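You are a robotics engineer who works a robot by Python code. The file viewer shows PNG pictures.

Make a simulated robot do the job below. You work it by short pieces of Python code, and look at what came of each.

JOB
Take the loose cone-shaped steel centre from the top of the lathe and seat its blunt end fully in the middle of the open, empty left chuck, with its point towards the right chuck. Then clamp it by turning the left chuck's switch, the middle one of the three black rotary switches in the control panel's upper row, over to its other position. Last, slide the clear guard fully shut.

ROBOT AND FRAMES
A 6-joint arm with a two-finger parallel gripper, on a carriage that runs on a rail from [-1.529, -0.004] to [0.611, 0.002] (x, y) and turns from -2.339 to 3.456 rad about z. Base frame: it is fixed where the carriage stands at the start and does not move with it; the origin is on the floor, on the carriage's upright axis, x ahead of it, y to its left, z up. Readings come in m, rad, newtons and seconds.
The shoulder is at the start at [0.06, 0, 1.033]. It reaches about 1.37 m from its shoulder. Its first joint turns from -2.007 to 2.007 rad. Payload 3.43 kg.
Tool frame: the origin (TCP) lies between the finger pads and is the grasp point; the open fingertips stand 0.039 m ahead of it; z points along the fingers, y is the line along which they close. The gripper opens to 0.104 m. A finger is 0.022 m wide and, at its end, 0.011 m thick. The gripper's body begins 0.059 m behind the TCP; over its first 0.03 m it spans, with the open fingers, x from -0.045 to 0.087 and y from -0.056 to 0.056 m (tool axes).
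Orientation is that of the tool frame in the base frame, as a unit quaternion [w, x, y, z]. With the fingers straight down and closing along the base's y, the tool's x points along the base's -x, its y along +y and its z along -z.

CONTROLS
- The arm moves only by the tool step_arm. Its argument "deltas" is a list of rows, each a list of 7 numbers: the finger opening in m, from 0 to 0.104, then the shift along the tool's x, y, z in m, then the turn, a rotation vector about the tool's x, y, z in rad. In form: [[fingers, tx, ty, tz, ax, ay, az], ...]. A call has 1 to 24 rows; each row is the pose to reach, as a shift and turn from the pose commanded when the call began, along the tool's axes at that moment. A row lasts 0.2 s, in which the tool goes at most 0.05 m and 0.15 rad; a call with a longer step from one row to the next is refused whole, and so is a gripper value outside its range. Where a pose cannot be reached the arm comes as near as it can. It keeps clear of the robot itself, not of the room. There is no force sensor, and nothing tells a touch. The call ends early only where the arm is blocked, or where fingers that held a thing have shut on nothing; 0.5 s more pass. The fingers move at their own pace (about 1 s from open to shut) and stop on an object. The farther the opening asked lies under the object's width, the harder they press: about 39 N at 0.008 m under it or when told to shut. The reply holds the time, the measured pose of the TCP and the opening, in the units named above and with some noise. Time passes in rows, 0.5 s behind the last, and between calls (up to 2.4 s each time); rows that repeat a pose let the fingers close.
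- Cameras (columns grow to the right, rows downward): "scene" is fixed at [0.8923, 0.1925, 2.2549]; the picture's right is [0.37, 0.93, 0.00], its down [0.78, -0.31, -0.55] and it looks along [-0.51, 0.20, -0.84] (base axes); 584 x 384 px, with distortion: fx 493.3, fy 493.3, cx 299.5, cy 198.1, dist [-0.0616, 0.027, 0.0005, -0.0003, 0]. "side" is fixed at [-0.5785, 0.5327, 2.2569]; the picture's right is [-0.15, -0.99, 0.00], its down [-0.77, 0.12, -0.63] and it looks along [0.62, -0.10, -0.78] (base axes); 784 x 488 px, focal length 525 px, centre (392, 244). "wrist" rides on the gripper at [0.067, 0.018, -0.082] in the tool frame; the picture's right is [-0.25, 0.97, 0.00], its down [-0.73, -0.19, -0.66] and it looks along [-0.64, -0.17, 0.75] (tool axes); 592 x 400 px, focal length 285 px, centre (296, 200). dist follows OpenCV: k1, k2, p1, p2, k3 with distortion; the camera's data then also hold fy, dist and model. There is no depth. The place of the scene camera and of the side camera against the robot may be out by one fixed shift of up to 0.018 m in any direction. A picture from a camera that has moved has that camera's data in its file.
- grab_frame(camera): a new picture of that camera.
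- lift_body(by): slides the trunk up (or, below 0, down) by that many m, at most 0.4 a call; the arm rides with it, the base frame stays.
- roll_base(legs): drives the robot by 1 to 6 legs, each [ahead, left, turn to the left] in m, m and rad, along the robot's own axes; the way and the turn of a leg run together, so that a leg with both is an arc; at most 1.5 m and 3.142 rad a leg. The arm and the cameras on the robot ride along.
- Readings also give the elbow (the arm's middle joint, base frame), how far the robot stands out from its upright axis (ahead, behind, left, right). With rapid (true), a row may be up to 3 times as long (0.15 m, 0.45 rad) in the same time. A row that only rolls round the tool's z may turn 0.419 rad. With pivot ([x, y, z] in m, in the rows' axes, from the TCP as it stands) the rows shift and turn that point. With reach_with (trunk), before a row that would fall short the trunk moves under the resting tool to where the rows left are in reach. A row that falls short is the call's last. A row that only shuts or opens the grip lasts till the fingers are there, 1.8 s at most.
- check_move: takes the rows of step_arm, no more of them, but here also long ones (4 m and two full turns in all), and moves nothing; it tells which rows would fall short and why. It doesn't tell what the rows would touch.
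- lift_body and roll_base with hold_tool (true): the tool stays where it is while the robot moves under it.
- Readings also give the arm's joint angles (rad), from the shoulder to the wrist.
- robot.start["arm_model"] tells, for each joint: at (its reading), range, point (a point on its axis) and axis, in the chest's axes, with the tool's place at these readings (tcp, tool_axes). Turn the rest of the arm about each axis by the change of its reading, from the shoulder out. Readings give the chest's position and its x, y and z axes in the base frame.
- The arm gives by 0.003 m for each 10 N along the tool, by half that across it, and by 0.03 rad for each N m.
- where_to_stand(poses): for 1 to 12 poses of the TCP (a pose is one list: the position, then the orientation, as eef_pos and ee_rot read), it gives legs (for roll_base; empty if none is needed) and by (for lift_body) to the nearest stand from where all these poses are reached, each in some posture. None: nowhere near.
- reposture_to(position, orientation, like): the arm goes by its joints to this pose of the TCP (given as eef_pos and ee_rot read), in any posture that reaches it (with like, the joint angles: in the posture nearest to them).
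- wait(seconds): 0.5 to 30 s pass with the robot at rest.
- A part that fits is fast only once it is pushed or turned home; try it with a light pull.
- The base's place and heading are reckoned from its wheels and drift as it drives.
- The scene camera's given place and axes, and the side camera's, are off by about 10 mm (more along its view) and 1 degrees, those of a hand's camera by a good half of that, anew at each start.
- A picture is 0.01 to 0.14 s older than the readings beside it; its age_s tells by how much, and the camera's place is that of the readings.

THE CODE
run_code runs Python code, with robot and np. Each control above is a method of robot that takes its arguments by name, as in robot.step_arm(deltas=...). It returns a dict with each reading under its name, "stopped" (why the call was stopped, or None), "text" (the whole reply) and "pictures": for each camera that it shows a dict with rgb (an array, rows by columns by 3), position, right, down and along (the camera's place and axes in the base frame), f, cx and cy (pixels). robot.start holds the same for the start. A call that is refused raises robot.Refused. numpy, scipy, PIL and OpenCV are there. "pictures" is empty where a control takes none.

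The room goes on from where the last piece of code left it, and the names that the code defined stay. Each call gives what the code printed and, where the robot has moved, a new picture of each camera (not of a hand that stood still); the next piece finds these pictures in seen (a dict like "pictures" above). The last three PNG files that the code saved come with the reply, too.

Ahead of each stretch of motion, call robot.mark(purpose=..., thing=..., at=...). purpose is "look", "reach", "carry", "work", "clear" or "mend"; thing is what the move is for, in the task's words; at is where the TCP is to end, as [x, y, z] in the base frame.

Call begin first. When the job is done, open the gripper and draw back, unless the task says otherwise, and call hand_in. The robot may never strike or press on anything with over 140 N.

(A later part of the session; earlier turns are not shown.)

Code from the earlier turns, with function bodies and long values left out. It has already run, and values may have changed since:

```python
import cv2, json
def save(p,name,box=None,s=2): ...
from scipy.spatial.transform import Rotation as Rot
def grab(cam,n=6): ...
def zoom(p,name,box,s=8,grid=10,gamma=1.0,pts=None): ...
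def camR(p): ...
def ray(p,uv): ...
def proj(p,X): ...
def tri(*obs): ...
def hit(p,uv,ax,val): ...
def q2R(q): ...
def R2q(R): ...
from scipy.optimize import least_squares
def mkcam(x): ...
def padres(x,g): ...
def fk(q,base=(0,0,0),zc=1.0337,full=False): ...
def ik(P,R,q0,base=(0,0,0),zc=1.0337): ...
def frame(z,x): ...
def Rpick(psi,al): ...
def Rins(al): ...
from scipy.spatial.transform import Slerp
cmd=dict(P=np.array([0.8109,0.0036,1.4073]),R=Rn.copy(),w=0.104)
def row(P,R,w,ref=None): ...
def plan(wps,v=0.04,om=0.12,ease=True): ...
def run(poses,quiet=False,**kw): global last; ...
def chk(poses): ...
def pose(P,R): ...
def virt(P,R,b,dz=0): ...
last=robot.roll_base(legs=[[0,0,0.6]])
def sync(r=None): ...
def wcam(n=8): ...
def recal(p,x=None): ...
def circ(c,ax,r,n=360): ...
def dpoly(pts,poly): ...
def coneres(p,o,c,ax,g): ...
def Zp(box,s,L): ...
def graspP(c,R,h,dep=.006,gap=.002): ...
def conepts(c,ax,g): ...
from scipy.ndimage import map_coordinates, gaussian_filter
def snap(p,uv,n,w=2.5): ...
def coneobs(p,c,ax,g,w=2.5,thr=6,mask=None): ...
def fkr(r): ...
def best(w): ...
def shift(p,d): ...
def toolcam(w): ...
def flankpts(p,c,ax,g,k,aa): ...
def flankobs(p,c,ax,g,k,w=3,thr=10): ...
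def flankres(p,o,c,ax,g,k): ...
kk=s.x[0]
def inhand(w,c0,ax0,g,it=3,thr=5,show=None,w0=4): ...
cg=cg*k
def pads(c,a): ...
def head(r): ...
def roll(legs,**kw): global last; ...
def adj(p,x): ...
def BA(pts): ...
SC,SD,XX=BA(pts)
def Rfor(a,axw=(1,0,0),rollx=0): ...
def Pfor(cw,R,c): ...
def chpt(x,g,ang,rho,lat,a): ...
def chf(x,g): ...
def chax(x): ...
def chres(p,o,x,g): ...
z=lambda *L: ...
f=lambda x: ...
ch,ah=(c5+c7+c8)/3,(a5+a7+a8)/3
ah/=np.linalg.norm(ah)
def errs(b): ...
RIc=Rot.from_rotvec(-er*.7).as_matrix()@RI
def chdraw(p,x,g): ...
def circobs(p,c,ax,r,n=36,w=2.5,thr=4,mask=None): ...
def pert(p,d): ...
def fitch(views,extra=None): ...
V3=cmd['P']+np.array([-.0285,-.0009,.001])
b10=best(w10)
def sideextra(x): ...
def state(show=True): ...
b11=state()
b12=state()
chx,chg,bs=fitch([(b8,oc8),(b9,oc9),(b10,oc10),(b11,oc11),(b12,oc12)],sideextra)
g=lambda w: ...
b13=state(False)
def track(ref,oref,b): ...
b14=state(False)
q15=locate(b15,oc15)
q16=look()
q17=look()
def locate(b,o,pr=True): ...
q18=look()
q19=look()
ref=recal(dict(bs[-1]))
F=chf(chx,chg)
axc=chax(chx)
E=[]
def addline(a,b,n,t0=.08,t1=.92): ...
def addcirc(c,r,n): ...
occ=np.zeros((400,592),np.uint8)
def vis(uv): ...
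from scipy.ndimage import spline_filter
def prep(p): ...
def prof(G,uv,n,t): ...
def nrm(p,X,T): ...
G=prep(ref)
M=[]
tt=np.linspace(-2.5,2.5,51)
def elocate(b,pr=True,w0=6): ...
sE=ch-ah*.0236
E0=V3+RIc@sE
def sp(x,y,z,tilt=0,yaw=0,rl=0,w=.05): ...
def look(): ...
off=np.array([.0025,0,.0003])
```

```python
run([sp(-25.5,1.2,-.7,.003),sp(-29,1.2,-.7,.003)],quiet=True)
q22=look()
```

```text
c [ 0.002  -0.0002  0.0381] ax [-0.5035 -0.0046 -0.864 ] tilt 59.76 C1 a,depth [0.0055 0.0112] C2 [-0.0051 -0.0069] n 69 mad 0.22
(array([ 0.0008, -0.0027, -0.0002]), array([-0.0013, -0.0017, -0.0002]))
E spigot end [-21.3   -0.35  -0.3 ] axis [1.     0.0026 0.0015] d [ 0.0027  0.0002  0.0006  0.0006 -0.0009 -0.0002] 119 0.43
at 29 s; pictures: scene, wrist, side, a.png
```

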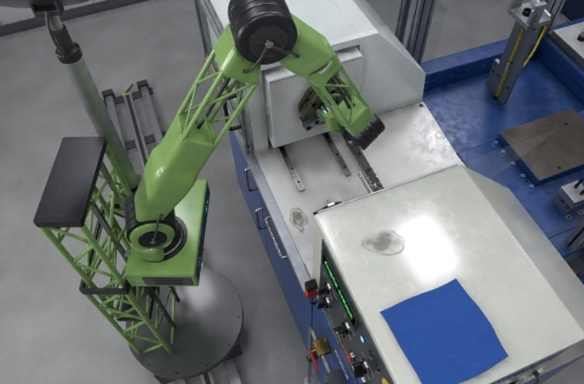

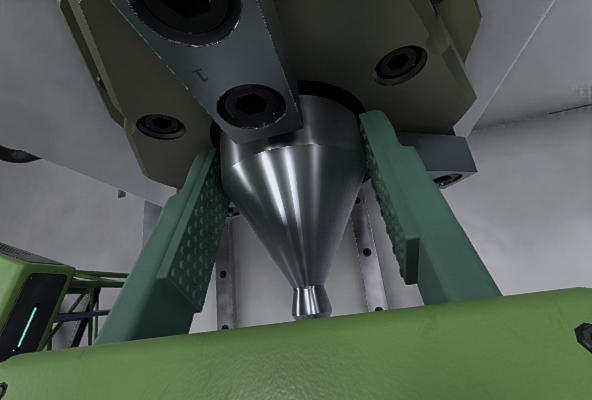

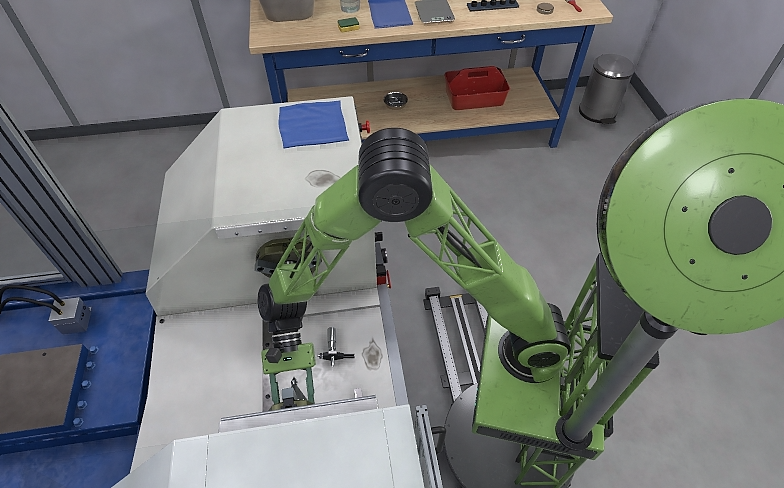

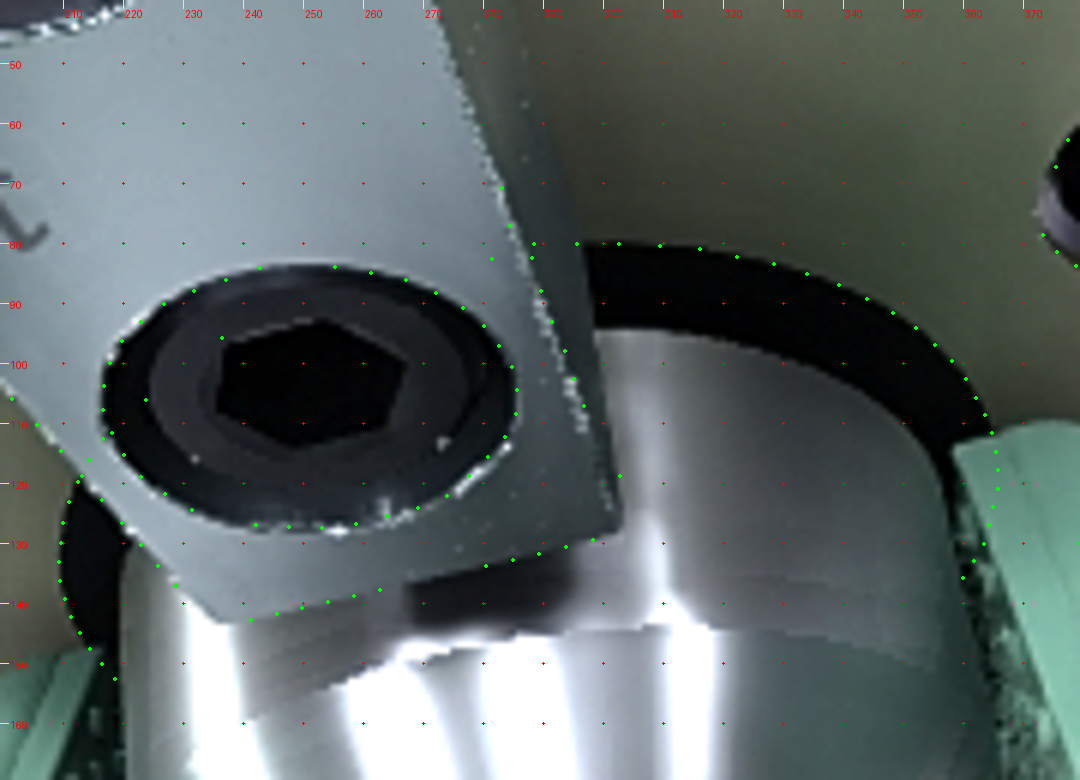

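```python
run([sp(-32.5,1.4,-.9,.003),sp(-37,1.4,-1.4,.003)],quiet=True)
q23=look()
```

```text
c [ 0.0021 -0.0003  0.038 ] ax [-0.5049 -0.0036 -0.8632] tilt 59.68 C1 a,depth [0.0055 0.0114] C2 [-0.0051 -0.0068] n 69 mad 0.22
(array([ 0.0063, -0.002 , -0.    ]), array([-0.0013, -0.0016, -0.0024]))
E spigot end [-23.86  -0.11  -0.44] axis [1.     0.0005 0.0026] d [ 0.0027 -0.0006  0.001   0.0007 -0.002  -0.0001] 108 0.41
at 30 s; pictures: scene, wrist, side, a.png
```

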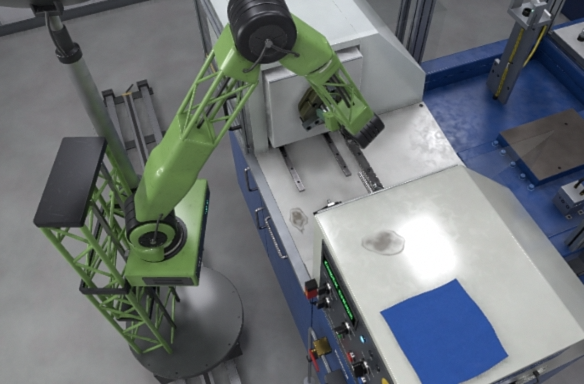

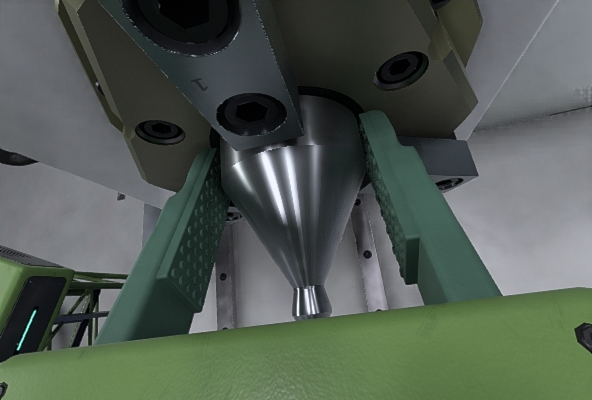

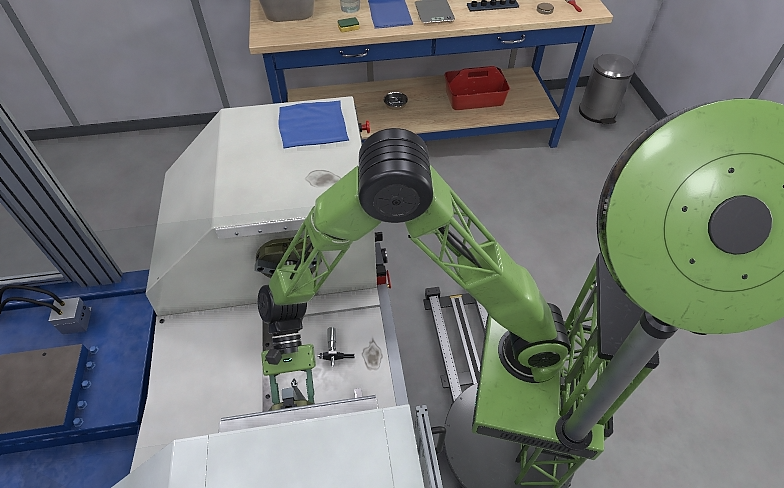

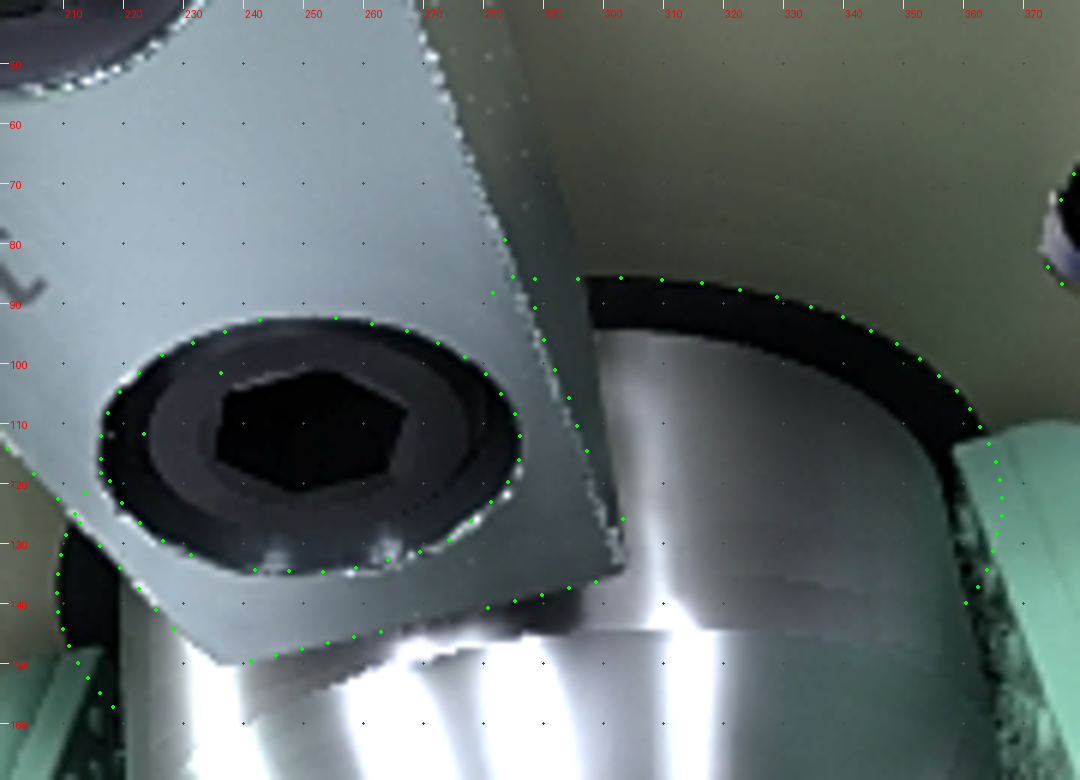

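```python
run([sp(-32,1.4,-.8,.003),sp(-27.5,1.4,-.6,.003)],quiet=True)
q24=look()
```

```text
c [ 0.002  -0.0003  0.038 ] ax [-0.5037 -0.0034 -0.8639] tilt 59.76 C1 a,depth [0.0055 0.0113] C2 [-0.0051 -0.0069] n 71 mad 0.28
(array([-0.0008, -0.0024, -0.0002]), array([-0.0023,  0.002 ,  0.0055]))
E spigot end [-21.96  -0.17  -0.33] axis [ 1.      0.0091 -0.0022] d [ 0.0021  0.0002  0.0002  0.0003 -0.0009  0.0007] 113 0.41
at 30 s; pictures: scene, wrist, side, a.png
```

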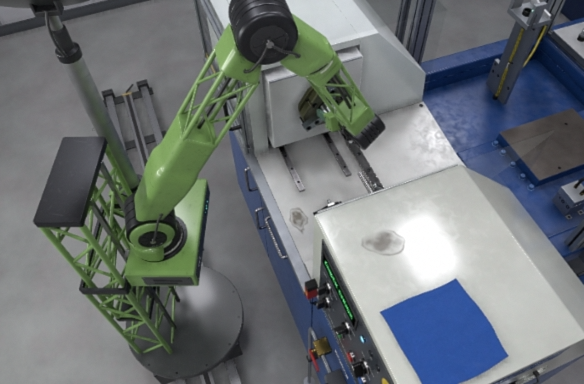

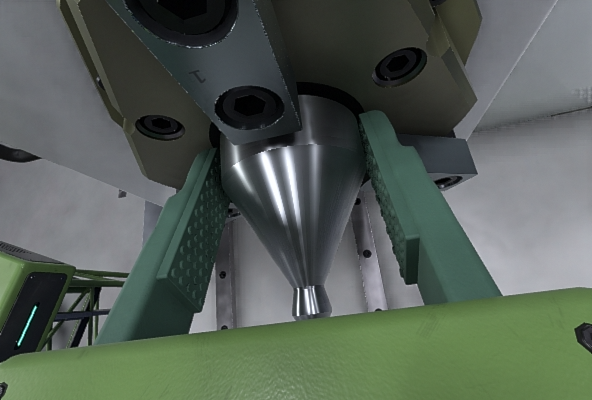

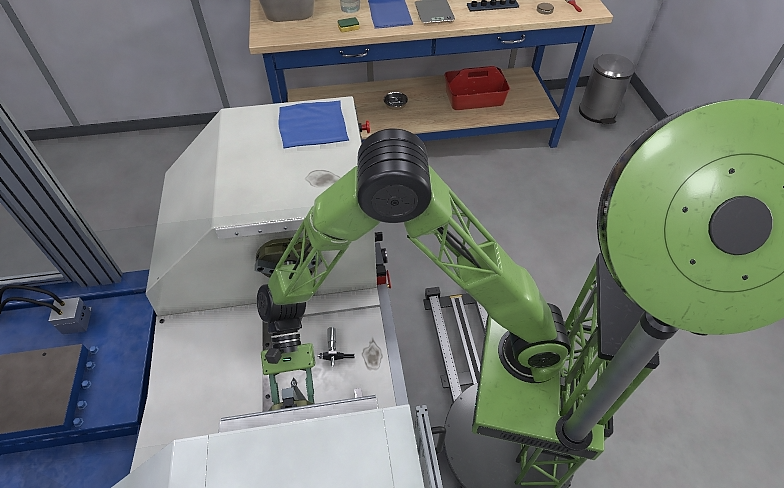

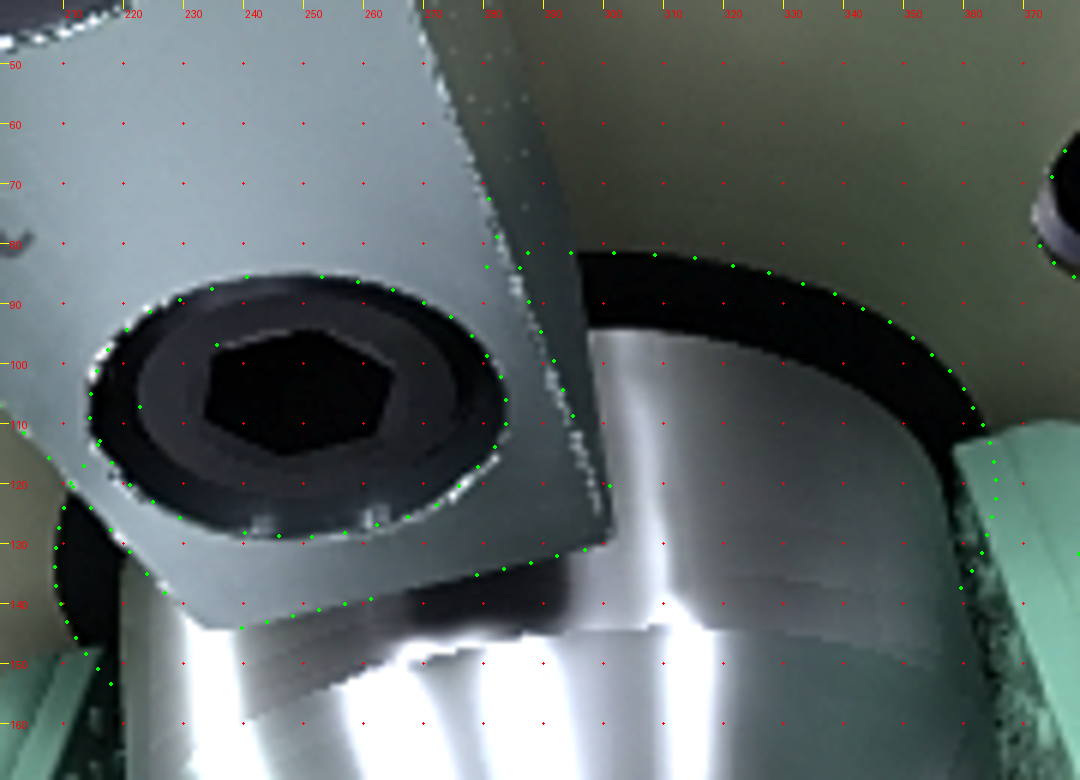

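```python
run([sp(-33,1.4,-.9,.003),sp(-40.5,1.5,-1.8,.003)],quiet=True)
q25=look()
run([sp(-35,1.4,-1.1,.003),sp(-31.3,1.4,-.7,.003)],quiet=True)
q26=look()
```

```text
c [ 0.002  -0.0003  0.038 ] ax [-0.5033 -0.0032 -0.8641] tilt 59.78 C1 a,depth [0.0054 0.0112] C2 [-0.0051 -0.0069] n 68 mad 0.24
(array([ 0.0101, -0.0028,  0.0012]), array([-0.003 , -0.0032, -0.0013]))
E spigot end [-23.86   0.11  -0.54] axis [1.     0.0015 0.0026] d [ 0.0023  0.0004  0.0001  0.0009 -0.0005 -0.0002] 108 0.49
c [ 0.0019 -0.0003  0.038 ] ax [-0.5027 -0.0019 -0.8644] tilt 59.82 C1 a,depth [0.0054 0.0113] C2 [-0.0052 -0.0069] n 68 mad 0.21
(array([ 0.0013, -0.0019, -0.0005]), array([-0.0046, -0.0016, -0.0007]))
E spigot end [-23.81   0.08  -0.51] axis [1.     0.0021 0.0025] d [ 0.002  -0.0005  0.0007  0.0022 -0.002  -0.0002] 108 0.54
at 32 s; pictures: scene, wrist, side, a.png
```

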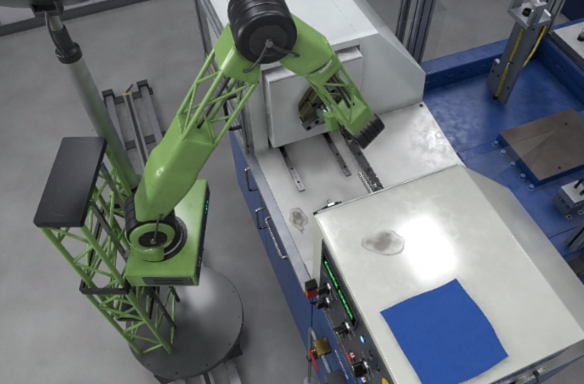

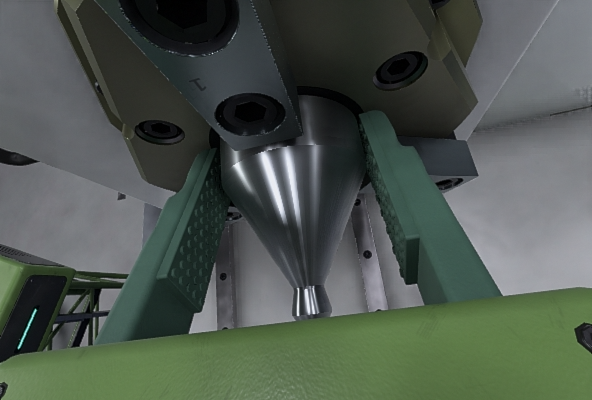

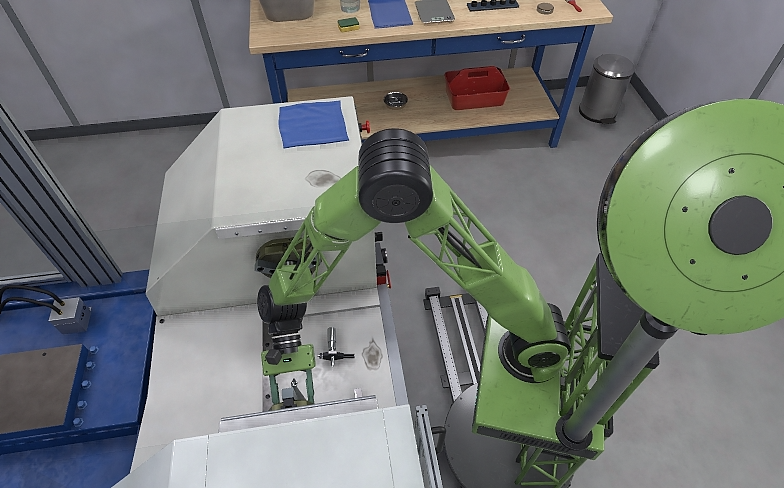

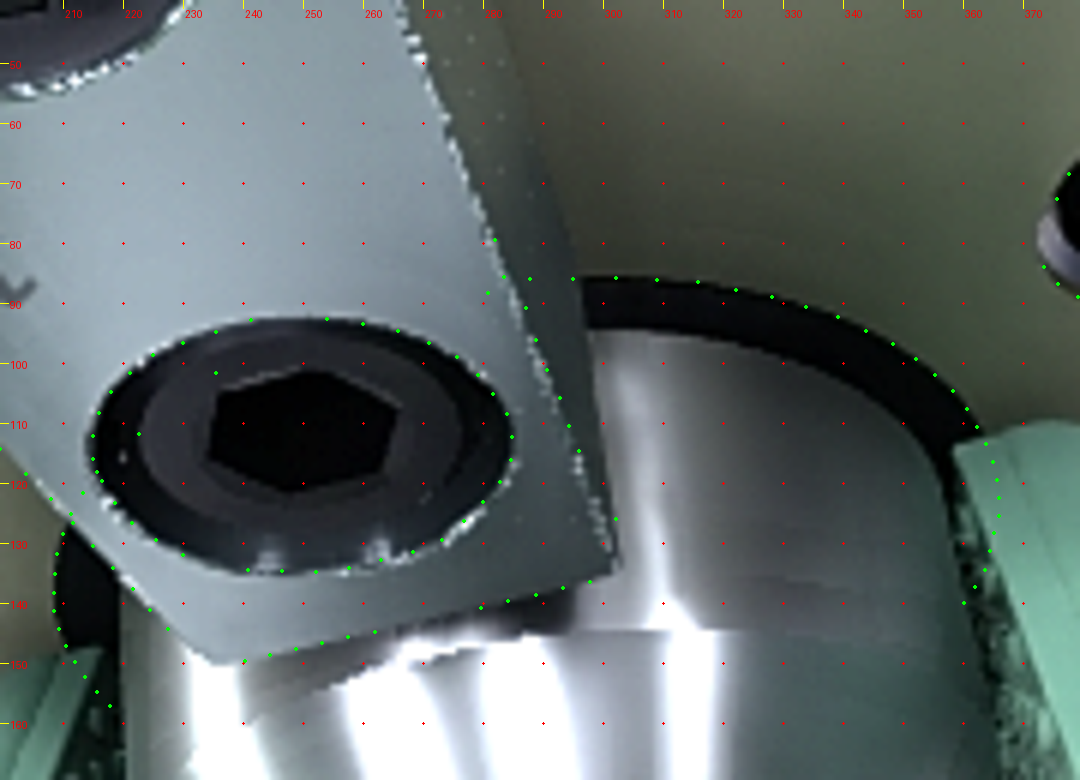

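```python
Pseat=cmd['P'].copy();Rs_=cmd['R'].copy();zt=Rs_[:,2]
Pout=Pseat+[.05,0,.055]
robot.mark(purpose='clear',thing='cone-shaped steel centre',at=[float(x) for x in Pout])
run([(Pseat,Rs_,.071),(Pseat-zt*.006,Rs_,.073),(Pseat-zt*.02,Rs_,.08),(Pseat+[.035,0,.028],Rs_,.08),(Pout,Rs_,.08)])
w27=wcam();b27=best(w27);off=np.array([.002,0,.0005]);q27=elocate(b27,pr=False)
def seatcheck(q,name='a.png'):
    c,a=inhand(q,q['Rt'].T@(chx[:3]-q['Pt']),q['Rt'].T@chax(chx),cg,w0=2.5)
    print('centre - bore (mm)',1000*(q['Pt']+q['Rt']@c-chx[:3]),q['Rt']@a)
    zoom(q,name,(150,0,450,260),4,grid=0,gamma=.7,pts=proj(q,conepts(chx[:3]+[-.0003,0,-.0005],chax(chx),cg)))
seatcheck(q27)
```

```text
t: 33.4
eef_pos: [-0.0422, 0.677, 1.1771]
ee_rot: [-0.499, 0.004, 0.867, -0.013]
width: 0.0799
joint angles: [-0.185, 0.44, 0.0, 2.094, 1.094, 1.257, 0.656]
elbow: [0.0886, 0.3856, 1.6375]
joints allow a turn about the tool's z of: [2.269, -3.665]
trunk travel left (down, up): [-0.648, 0.342]
robot x, y, heading: [0.0003, -0.0013, 1.192]
stands out: [0.76, 0.776, 1.685, 0.831]
chest position: [0.0006, 0.0014, 1.0333]
chest axes: [[0.3672, 0.9301, -0.0002], [-0.9301, 0.3672, -0.0001], [0.0, 0.0003, 1.0]]
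err [ 0.002  -0.0022 -0.0017] [-0.0027 -0.0019 -0.0006]
c [-0.0236  0.0007  0.1087] ax [-0.3914  0.0065 -0.9202] tilt 66.95 C1 a,depth [ 0.059  -0.0393] C2 [ 0.0508 -0.0586] n 61 mad 0.48
centre - bore (mm) [ 2.7527 -0.335  -2.9164] [0.992  0.0125 0.1254]
at 33 s; pictures: scene, wrist, side, a.png
```

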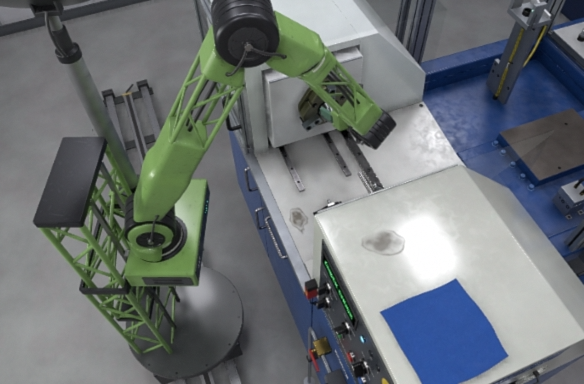

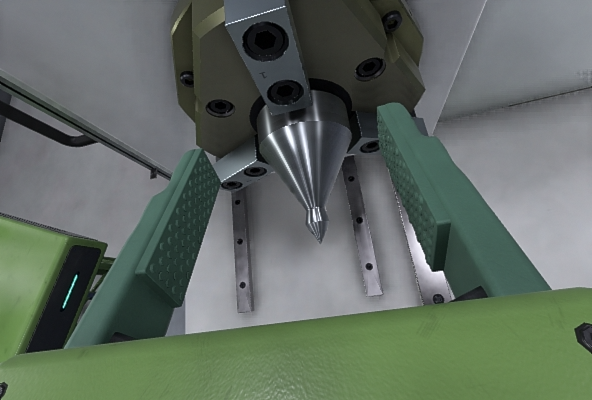

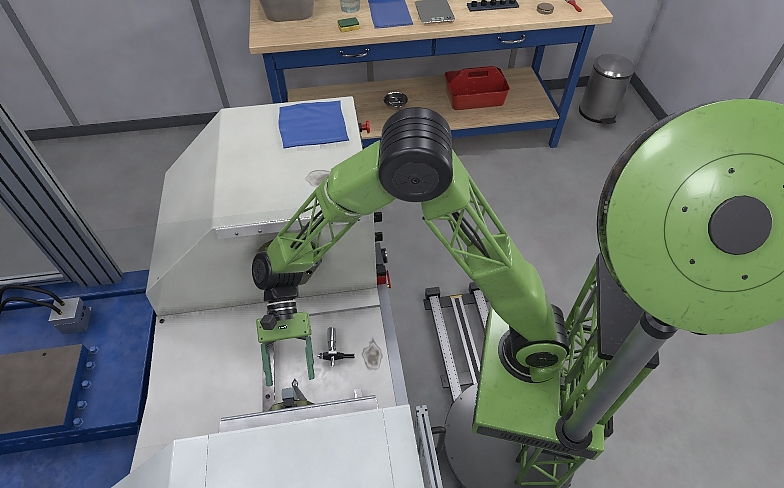

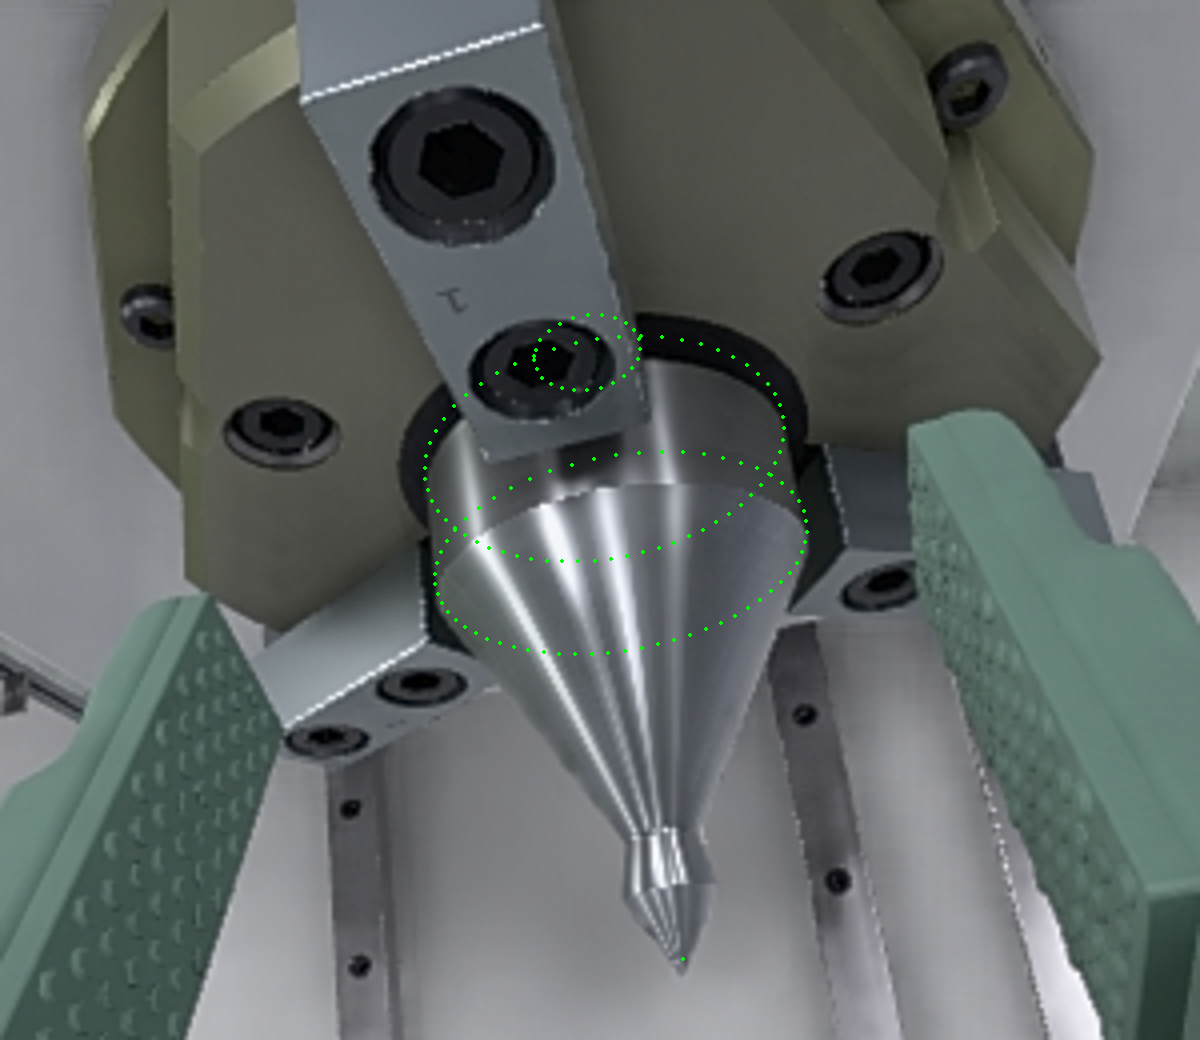

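```python
z2=lambda *L:Zp((150,0),4,L)
o27=dict(bot=z2((660,360),(700,366),(745,386),(775,418),(450,434),(434,460)),top=z2((480,536),(545,503),(610,487),(675,484),(730,489),(780,510)),side=z2((429,510),(798,490)),tip=z2((682,974))[0])
def fitcone(q,o,auto=True):
    A=lambda x:np.array([1,x[3],x[4]])/np.linalg.norm([1,x[3],x[4]])
    s=least_squares(lambda x:coneres(q,o,x[:3],A(x),cg),np.r_[chx[:3],0,0],x_scale=.001);print(1000*(s.x[:3]-chx[:3]),s.x[3:],s.fun.std())
    if auto:
        oo=coneobs(q,s.x[:3],A(s.x),cg,w=1.5);oo['tip']=o['tip'];fo=flankobs(q,s.x[:3],A(s.x),cg,kk,w=1.5,thr=4)
        s=least_squares(lambda x:np.r_[coneres(q,oo,x[:3],A(x),cg),flankres(q,fo,x[:3],A(x),cg,kk)],s.x,x_scale=.001,loss='cauchy',f_scale=.4);print(1000*(s.x[:3]-chx[:3]),s.x[3:],np.median(abs(s.fun)))
    return s.x[:3],A(s.x)
cc,aa=fitcone(q27,o27)
zoom(q27,'a.png',(150,0,450,260),4,grid=0,gamma=.7,pts=np.r_[proj(q27,conepts(cc,aa,cg)),proj(q27,[m[0] for m in M])])
sd27=grab('side',12)
zoom(sd27,'b.png',(265,360,320,412),16,grid=5,pts=proj(SD,conepts(chx[:3]+[-.0003,0,-.0005],chax(chx),cg)))
print(proj(SD,[chx[:3]+[-.0003,0,-.0005]+chax(chx)*cg[4],cc+aa*cg[4]]))
```

```text
[ 1.0061 -0.5461 -2.5978] [-0.0076 -0.0557] 0.4012391502901168
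[ 1.5261 -0.2651 -1.7068] [-0.0051 -0.0576] 0.21127389117913373
[[293.2021 376.4572]
 [294.0125 376.8327]]
at 33 s; pictures: a.png, b.png
```

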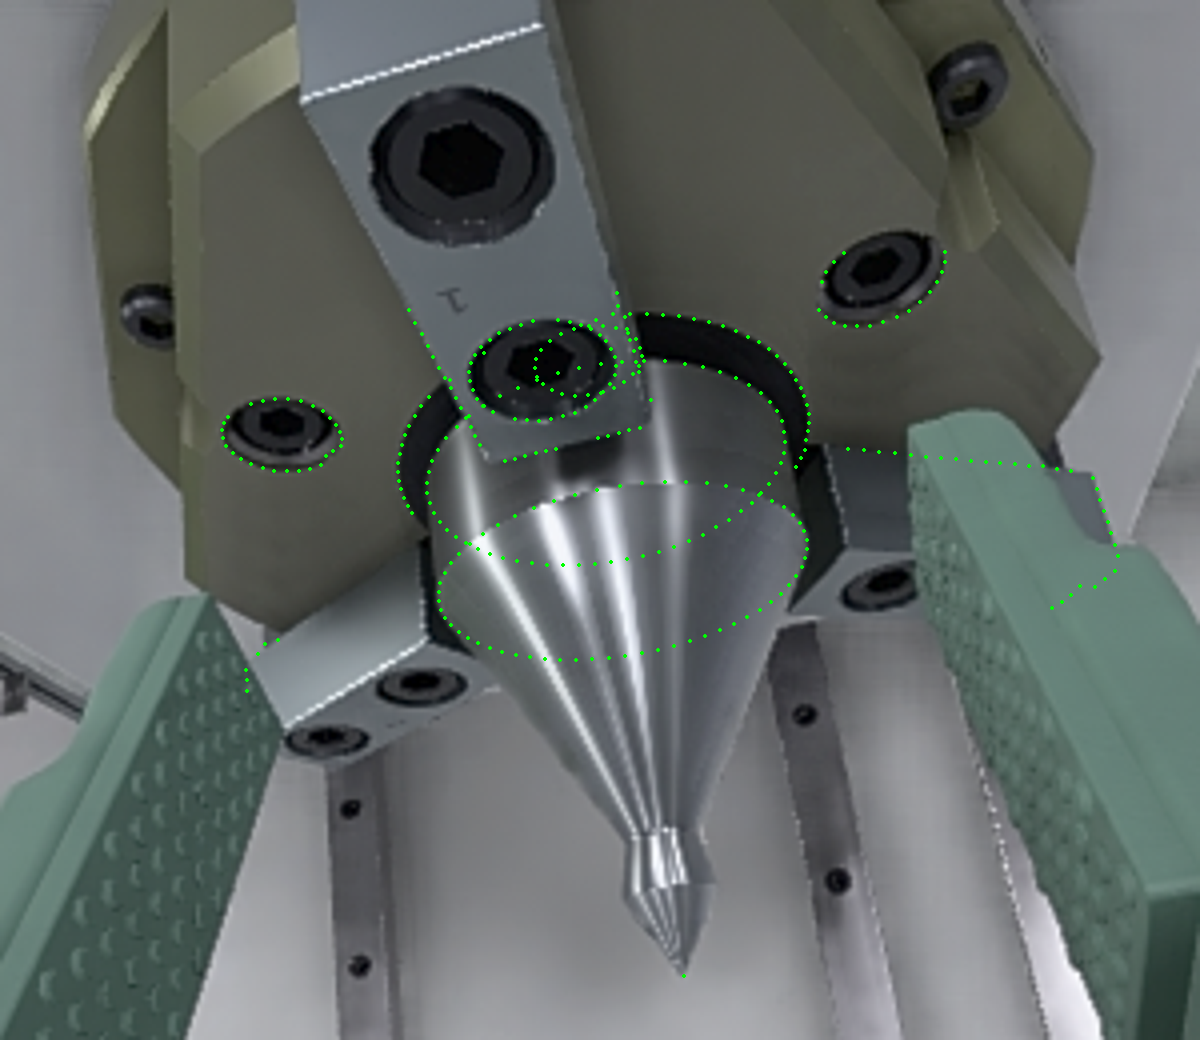

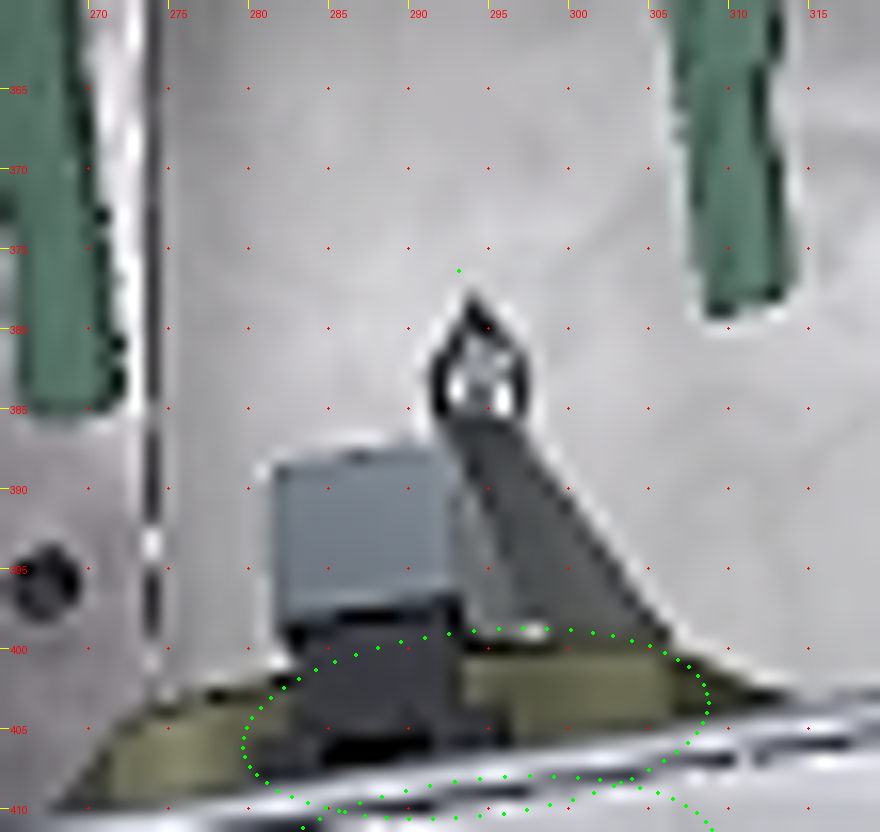

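```python
for n,a,b in (('s1',(321,289),(379,216)),('s1b',(319,304),(380,236)),('s2',(338,330),(375,190)),('handle top',(224,99),(442,429)),('top FL',(314,215),(372,209)),('safety',(310,284),(380,268))):
    print(n,*tri((SC,a),(SD,b)))
for k,uv in dict(s1=(327,288),s1b=(326,302),s2=(346,327),s3=(364,367)).items():print(k,hit(SC,uv,1,0.437))
print('handle bottom',hit(SC,(229,128),1,.37))
dturn=-.7
Mt=Rot.from_rotvec([0,0,-dturn]).as_matrix()
Rup=frame([0,1,-.35],[0,0,1]);Pup=np.array([.54,.27,1.36]);Rsw=frame([0,1,0],[0,0,1])
print(Mt@Pup)
Rm=Slerp([0,1],Rot.from_matrix([cmd['R'],Mt@Rup]))(.3).as_matrix()
ps=plan([([.04,.65,1.31],Rm,.06),(Mt@Pup,Mt@Rup,.036)],v=.045,om=.13);print(len(ps))
chk(ps+[(Mt@np.array([.55,.27,1.16]),Mt@Rsw),(Mt@np.array([.55,.41,1.1]),Mt@Rsw)])
q=last['joint angles']
for P,R,w in ps:
    q,e=ik(P,R,q,(0,0,1.195));print(P,q,fk(q,(0,0,1.195),full=True)[2][5])
```

```text
s1 [0.4359 0.4132 1.097 ] [0.0007, 0.0007]
s1b [0.4373 0.4104 1.0027] [0.0001, 0.0001]
s2 [0.5466 0.4105 1.0933] [0.0006, 0.0006]
handle top [-0.2233  0.3699  1.1613] [0.0005, 0.0005]
top FL [0.3196 0.4427 1.257 ] [0.0013, 0.0013]
safety [0.3546 0.4207 0.9502] [0.0017, 0.0017]
s1 [0.424  0.437  1.0571]
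s1b [0.4255 0.437  0.964 ]
s2 [0.5401 0.437  1.0684]
s3 [0.6431 0.437  1.0632]
handle bottom [-0.2317  0.37    1.0196]
[0.2391 0.5544 1.36  ]
11
would fall short: row 10, 11, 12, 13 (row 10: the arm would meet the robot's body; short by 0.007 m and 0.017 rad; another posture of the arm reaches the last pose; with reach_with the robot looks for a place from which the rows are in reach)
[-0.0383  0.6777  1.1946] [-0.1757  0.4206  0.      2.0884  1.1044  1.2647  0.6782] [0.1479 0.6767 1.3011]
[-0.025   0.6739  1.2255] [-0.1494  0.377   0.      2.0829  1.1156  1.2797  0.7234] [0.1619 0.663  1.3302]
[-0.0052  0.6671  1.2622] [-0.1101  0.325   0.      2.0763  1.1288  1.2977  0.7771] [0.1819 0.6433 1.3645]
[0.0201 0.6576 1.2946] [-0.0598  0.2771  0.      2.0739  1.1438  1.3133  0.8222] [0.2063 0.6195 1.3941]
[0.0512 0.6456 1.3159] [0.0039 0.2369 0.     2.0908 1.1769 1.3121 0.8439] [0.2345 0.5883 1.4115]
[0.0835 0.6316 1.3306] [0.0731 0.1994 0.     2.122  1.228  1.2957 0.8532] [0.2607 0.5515 1.4211]
[0.1195 0.6148 1.343 ] [0.1511 0.1658 0.     2.1514 1.273  1.2853 0.8594] [0.2879 0.513  1.4283]
[0.1566 0.5966 1.3521] [0.2327 0.1398 0.     2.1767 1.3104 1.281  0.8617] [0.3144 0.4755 1.4325]
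[0.194  0.5776 1.3577] [0.3156 0.1222 0.     2.198  1.3418 1.281  0.86  ] [0.3399 0.4399 1.4336]
[0.2241 0.5622 1.3597] [0.3821 0.1142 0.     2.2124 1.3639 1.2832 0.8557] [0.3597 0.4127 1.4322]
[0.2391 0.5544 1.36  ] [0.4151 0.1123 0.     2.2188 1.3742 1.2847 0.8526] [0.3695 0.3995 1.4308]
at 33 s; pictures: scene, wrist, side
```

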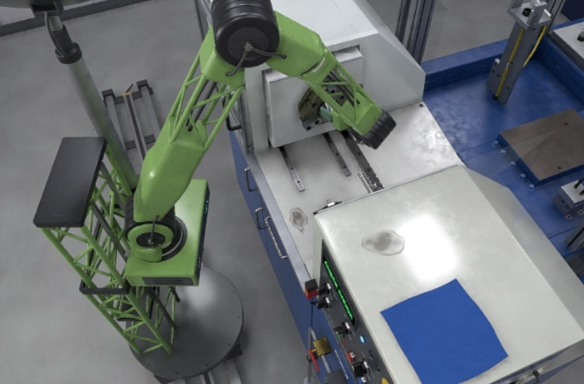

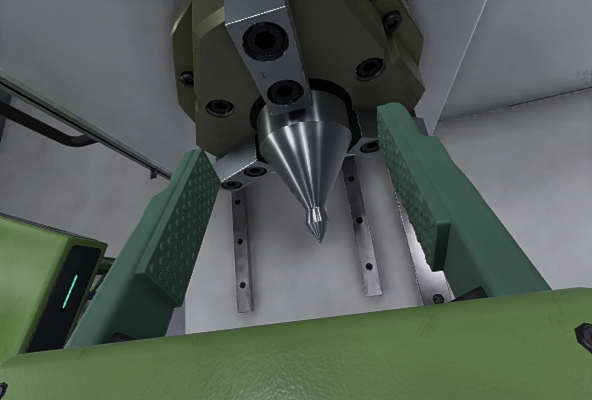

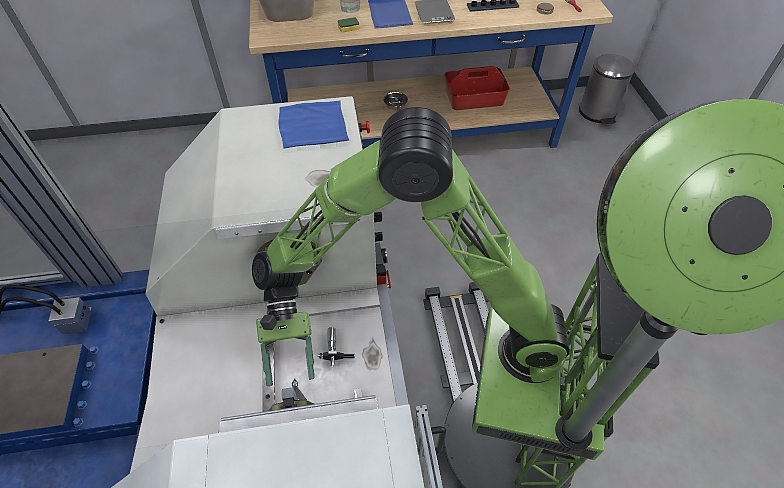

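```python
dturn=-.95
Mt=Rot.from_rotvec([0,0,-dturn]).as_matrix()
Pup=np.array([.55,.27,1.365])
Rm=Slerp([0,1],Rot.from_matrix([cmd['R'],Mt@Rup]))(.45).as_matrix()
ps=plan([([.01,.655,1.29],Rm,.06),(Mt@Pup,Mt@Rup,.036)],v=.045,om=.13);print(len(ps))
r=robot.check_move(deltas=[row(*p) for p in ps]+[row(Mt@np.array(P),Mt@Rsw,.036) for P in ([.55,.27,1.16],[.55,.41,1.09],[.55,.30,1.09],[.55,.37,1.09],[1.07,.37,1.09])]);print(r['text'])
if r['text'].startswith('every'):
    robot.mark(purpose='reach',thing="left chuck's switch",at=[.547,.41,1.093])
    run(ps,quiet=True)
    w28=wcam();b28=best(w28);sc28=grab('scene')
    roll([[0,0,dturn]])
    w29=wcam();b29=best(w29);sc29=grab('scene',12);sd29=grab('side',12)
    zoom(sc29,'a.png',(295,75,365,140),14,gamma=.6)
    save(w29,'b.png',s=2.4)
```

```text
8
every row is in reach
t: 38.3
eef_pos: [0.5486, 0.2677, 1.3657]
ee_rot: [-0.409, 0.578, 0.576, 0.41]
width: 0.0358
joint angles: [0.14, 0.112, 0.0, 2.204, 1.386, 1.267, 0.873]
elbow: [0.1812, 0.0277, 1.7123]
trunk travel left (down, up): [-0.648, 0.342]
robot x, y, heading: [-0.0001, -0.0031, 0.246]
stands out: [0.848, 1.74, 0.553, 0.332]
chest position: [0.0006, 0.0011, 1.0334]
chest axes: [[0.9702, 0.2422, 0.0], [-0.2422, 0.9702, 0.0], [0.0, 0.0, 1.0]]
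err [-0.0006 -0.0031  0.0007]
at 38 s; pictures: scene, wrist, side, a.png, b.png
```

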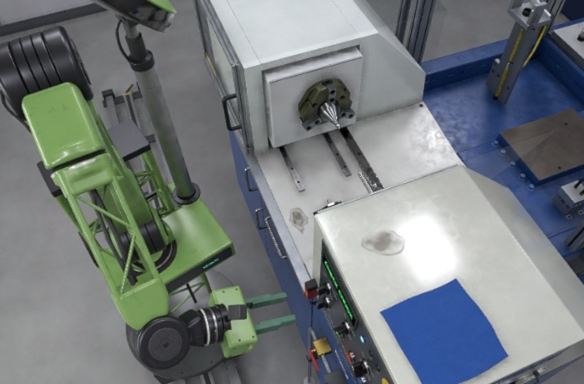

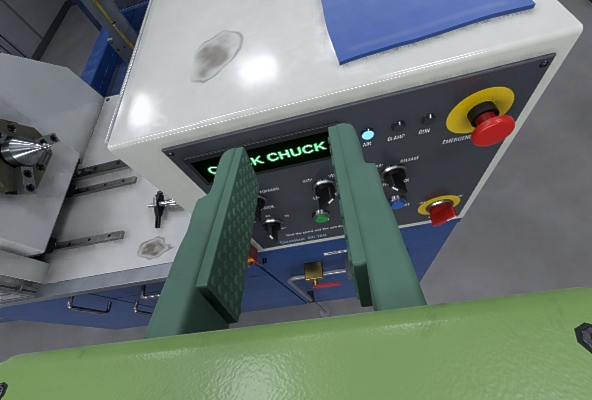

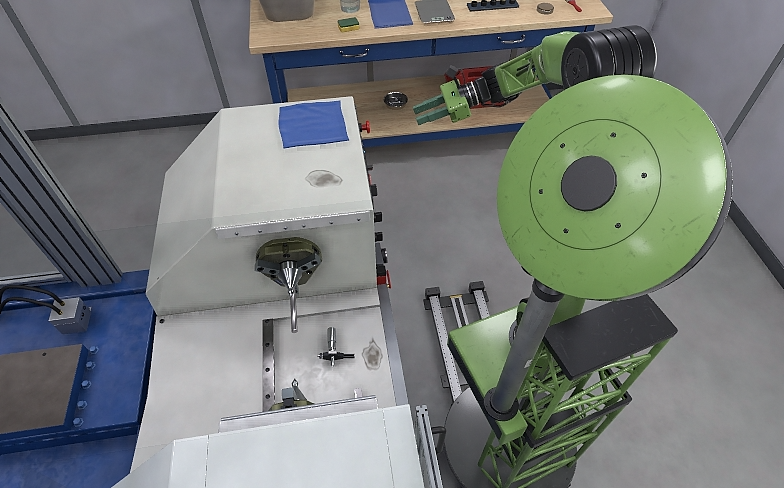

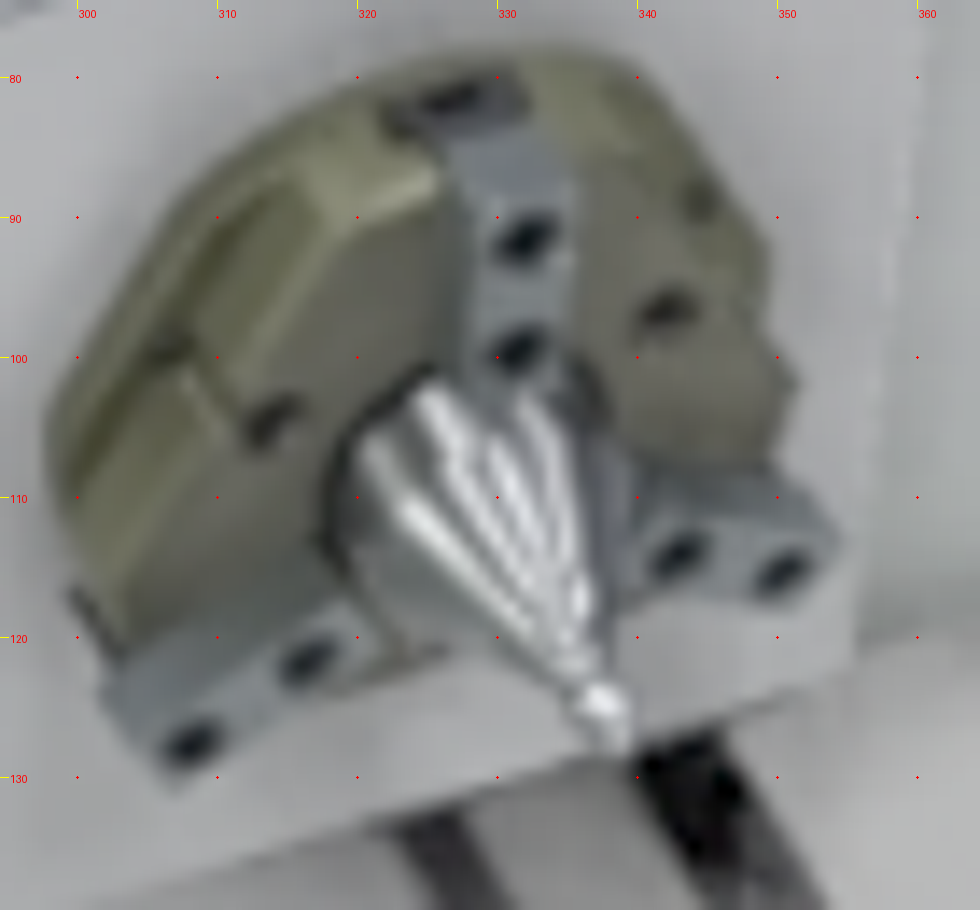

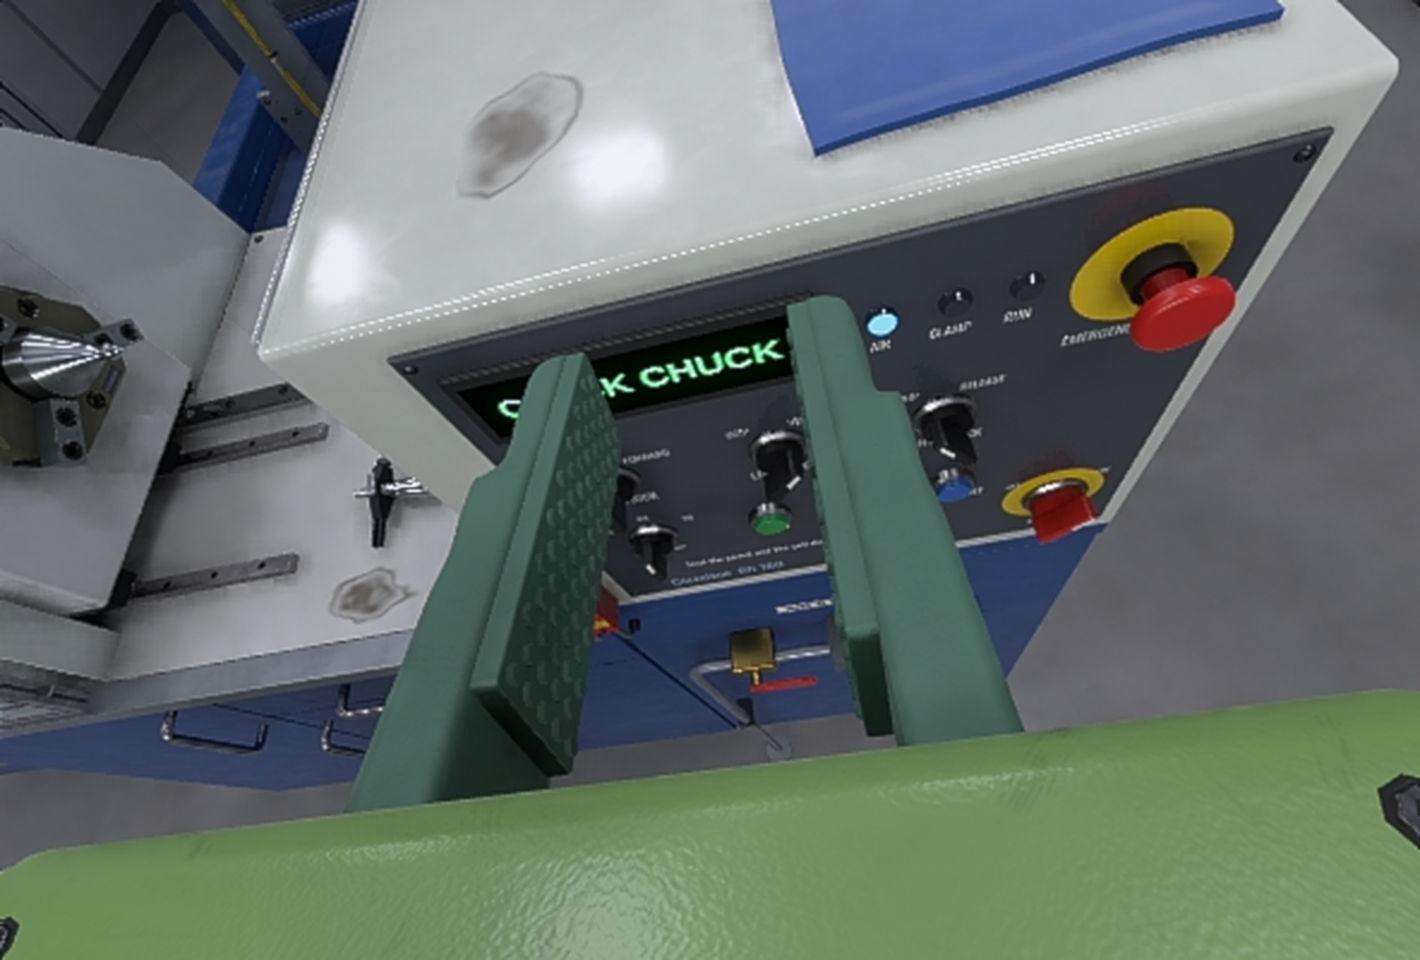

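```python
zoom(w29,'a.png',(290,150,430,235),9,gamma=.55)
tc=toolcam(w29)
for uv in [(243.3,147.3),(328,127.5)]: print(hit(tc,uv,0,.0105))
print(hit(b29,(339.5,64),2,1.26),hit(b29,(582,27),2,1.257),hit(b29,(108,147),2,1.257))
for uv in [(323,209),(333,197.5),(328,203),(405,193),(401,183.5)]:print(hit(b29,uv,1,.402))
print(hit(b29,(323.5,187),1,.434))
```

```text
[ 0.0105 -0.0183  0.0257]
[0.0105 0.0187 0.0259]
[0.5909 0.4785 1.26  ] [0.7974 0.4457 1.257 ] [0.3183 0.4471 1.257 ]
[0.5373 0.402  1.0942]
[0.5552 0.402  1.1216]
[0.5466 0.402  1.1091]
[0.6507 0.402  1.0961]
[0.6433 0.402  1.1239]
[0.5434 0.434  1.1008]
at 38 s; pictures: a.png
```

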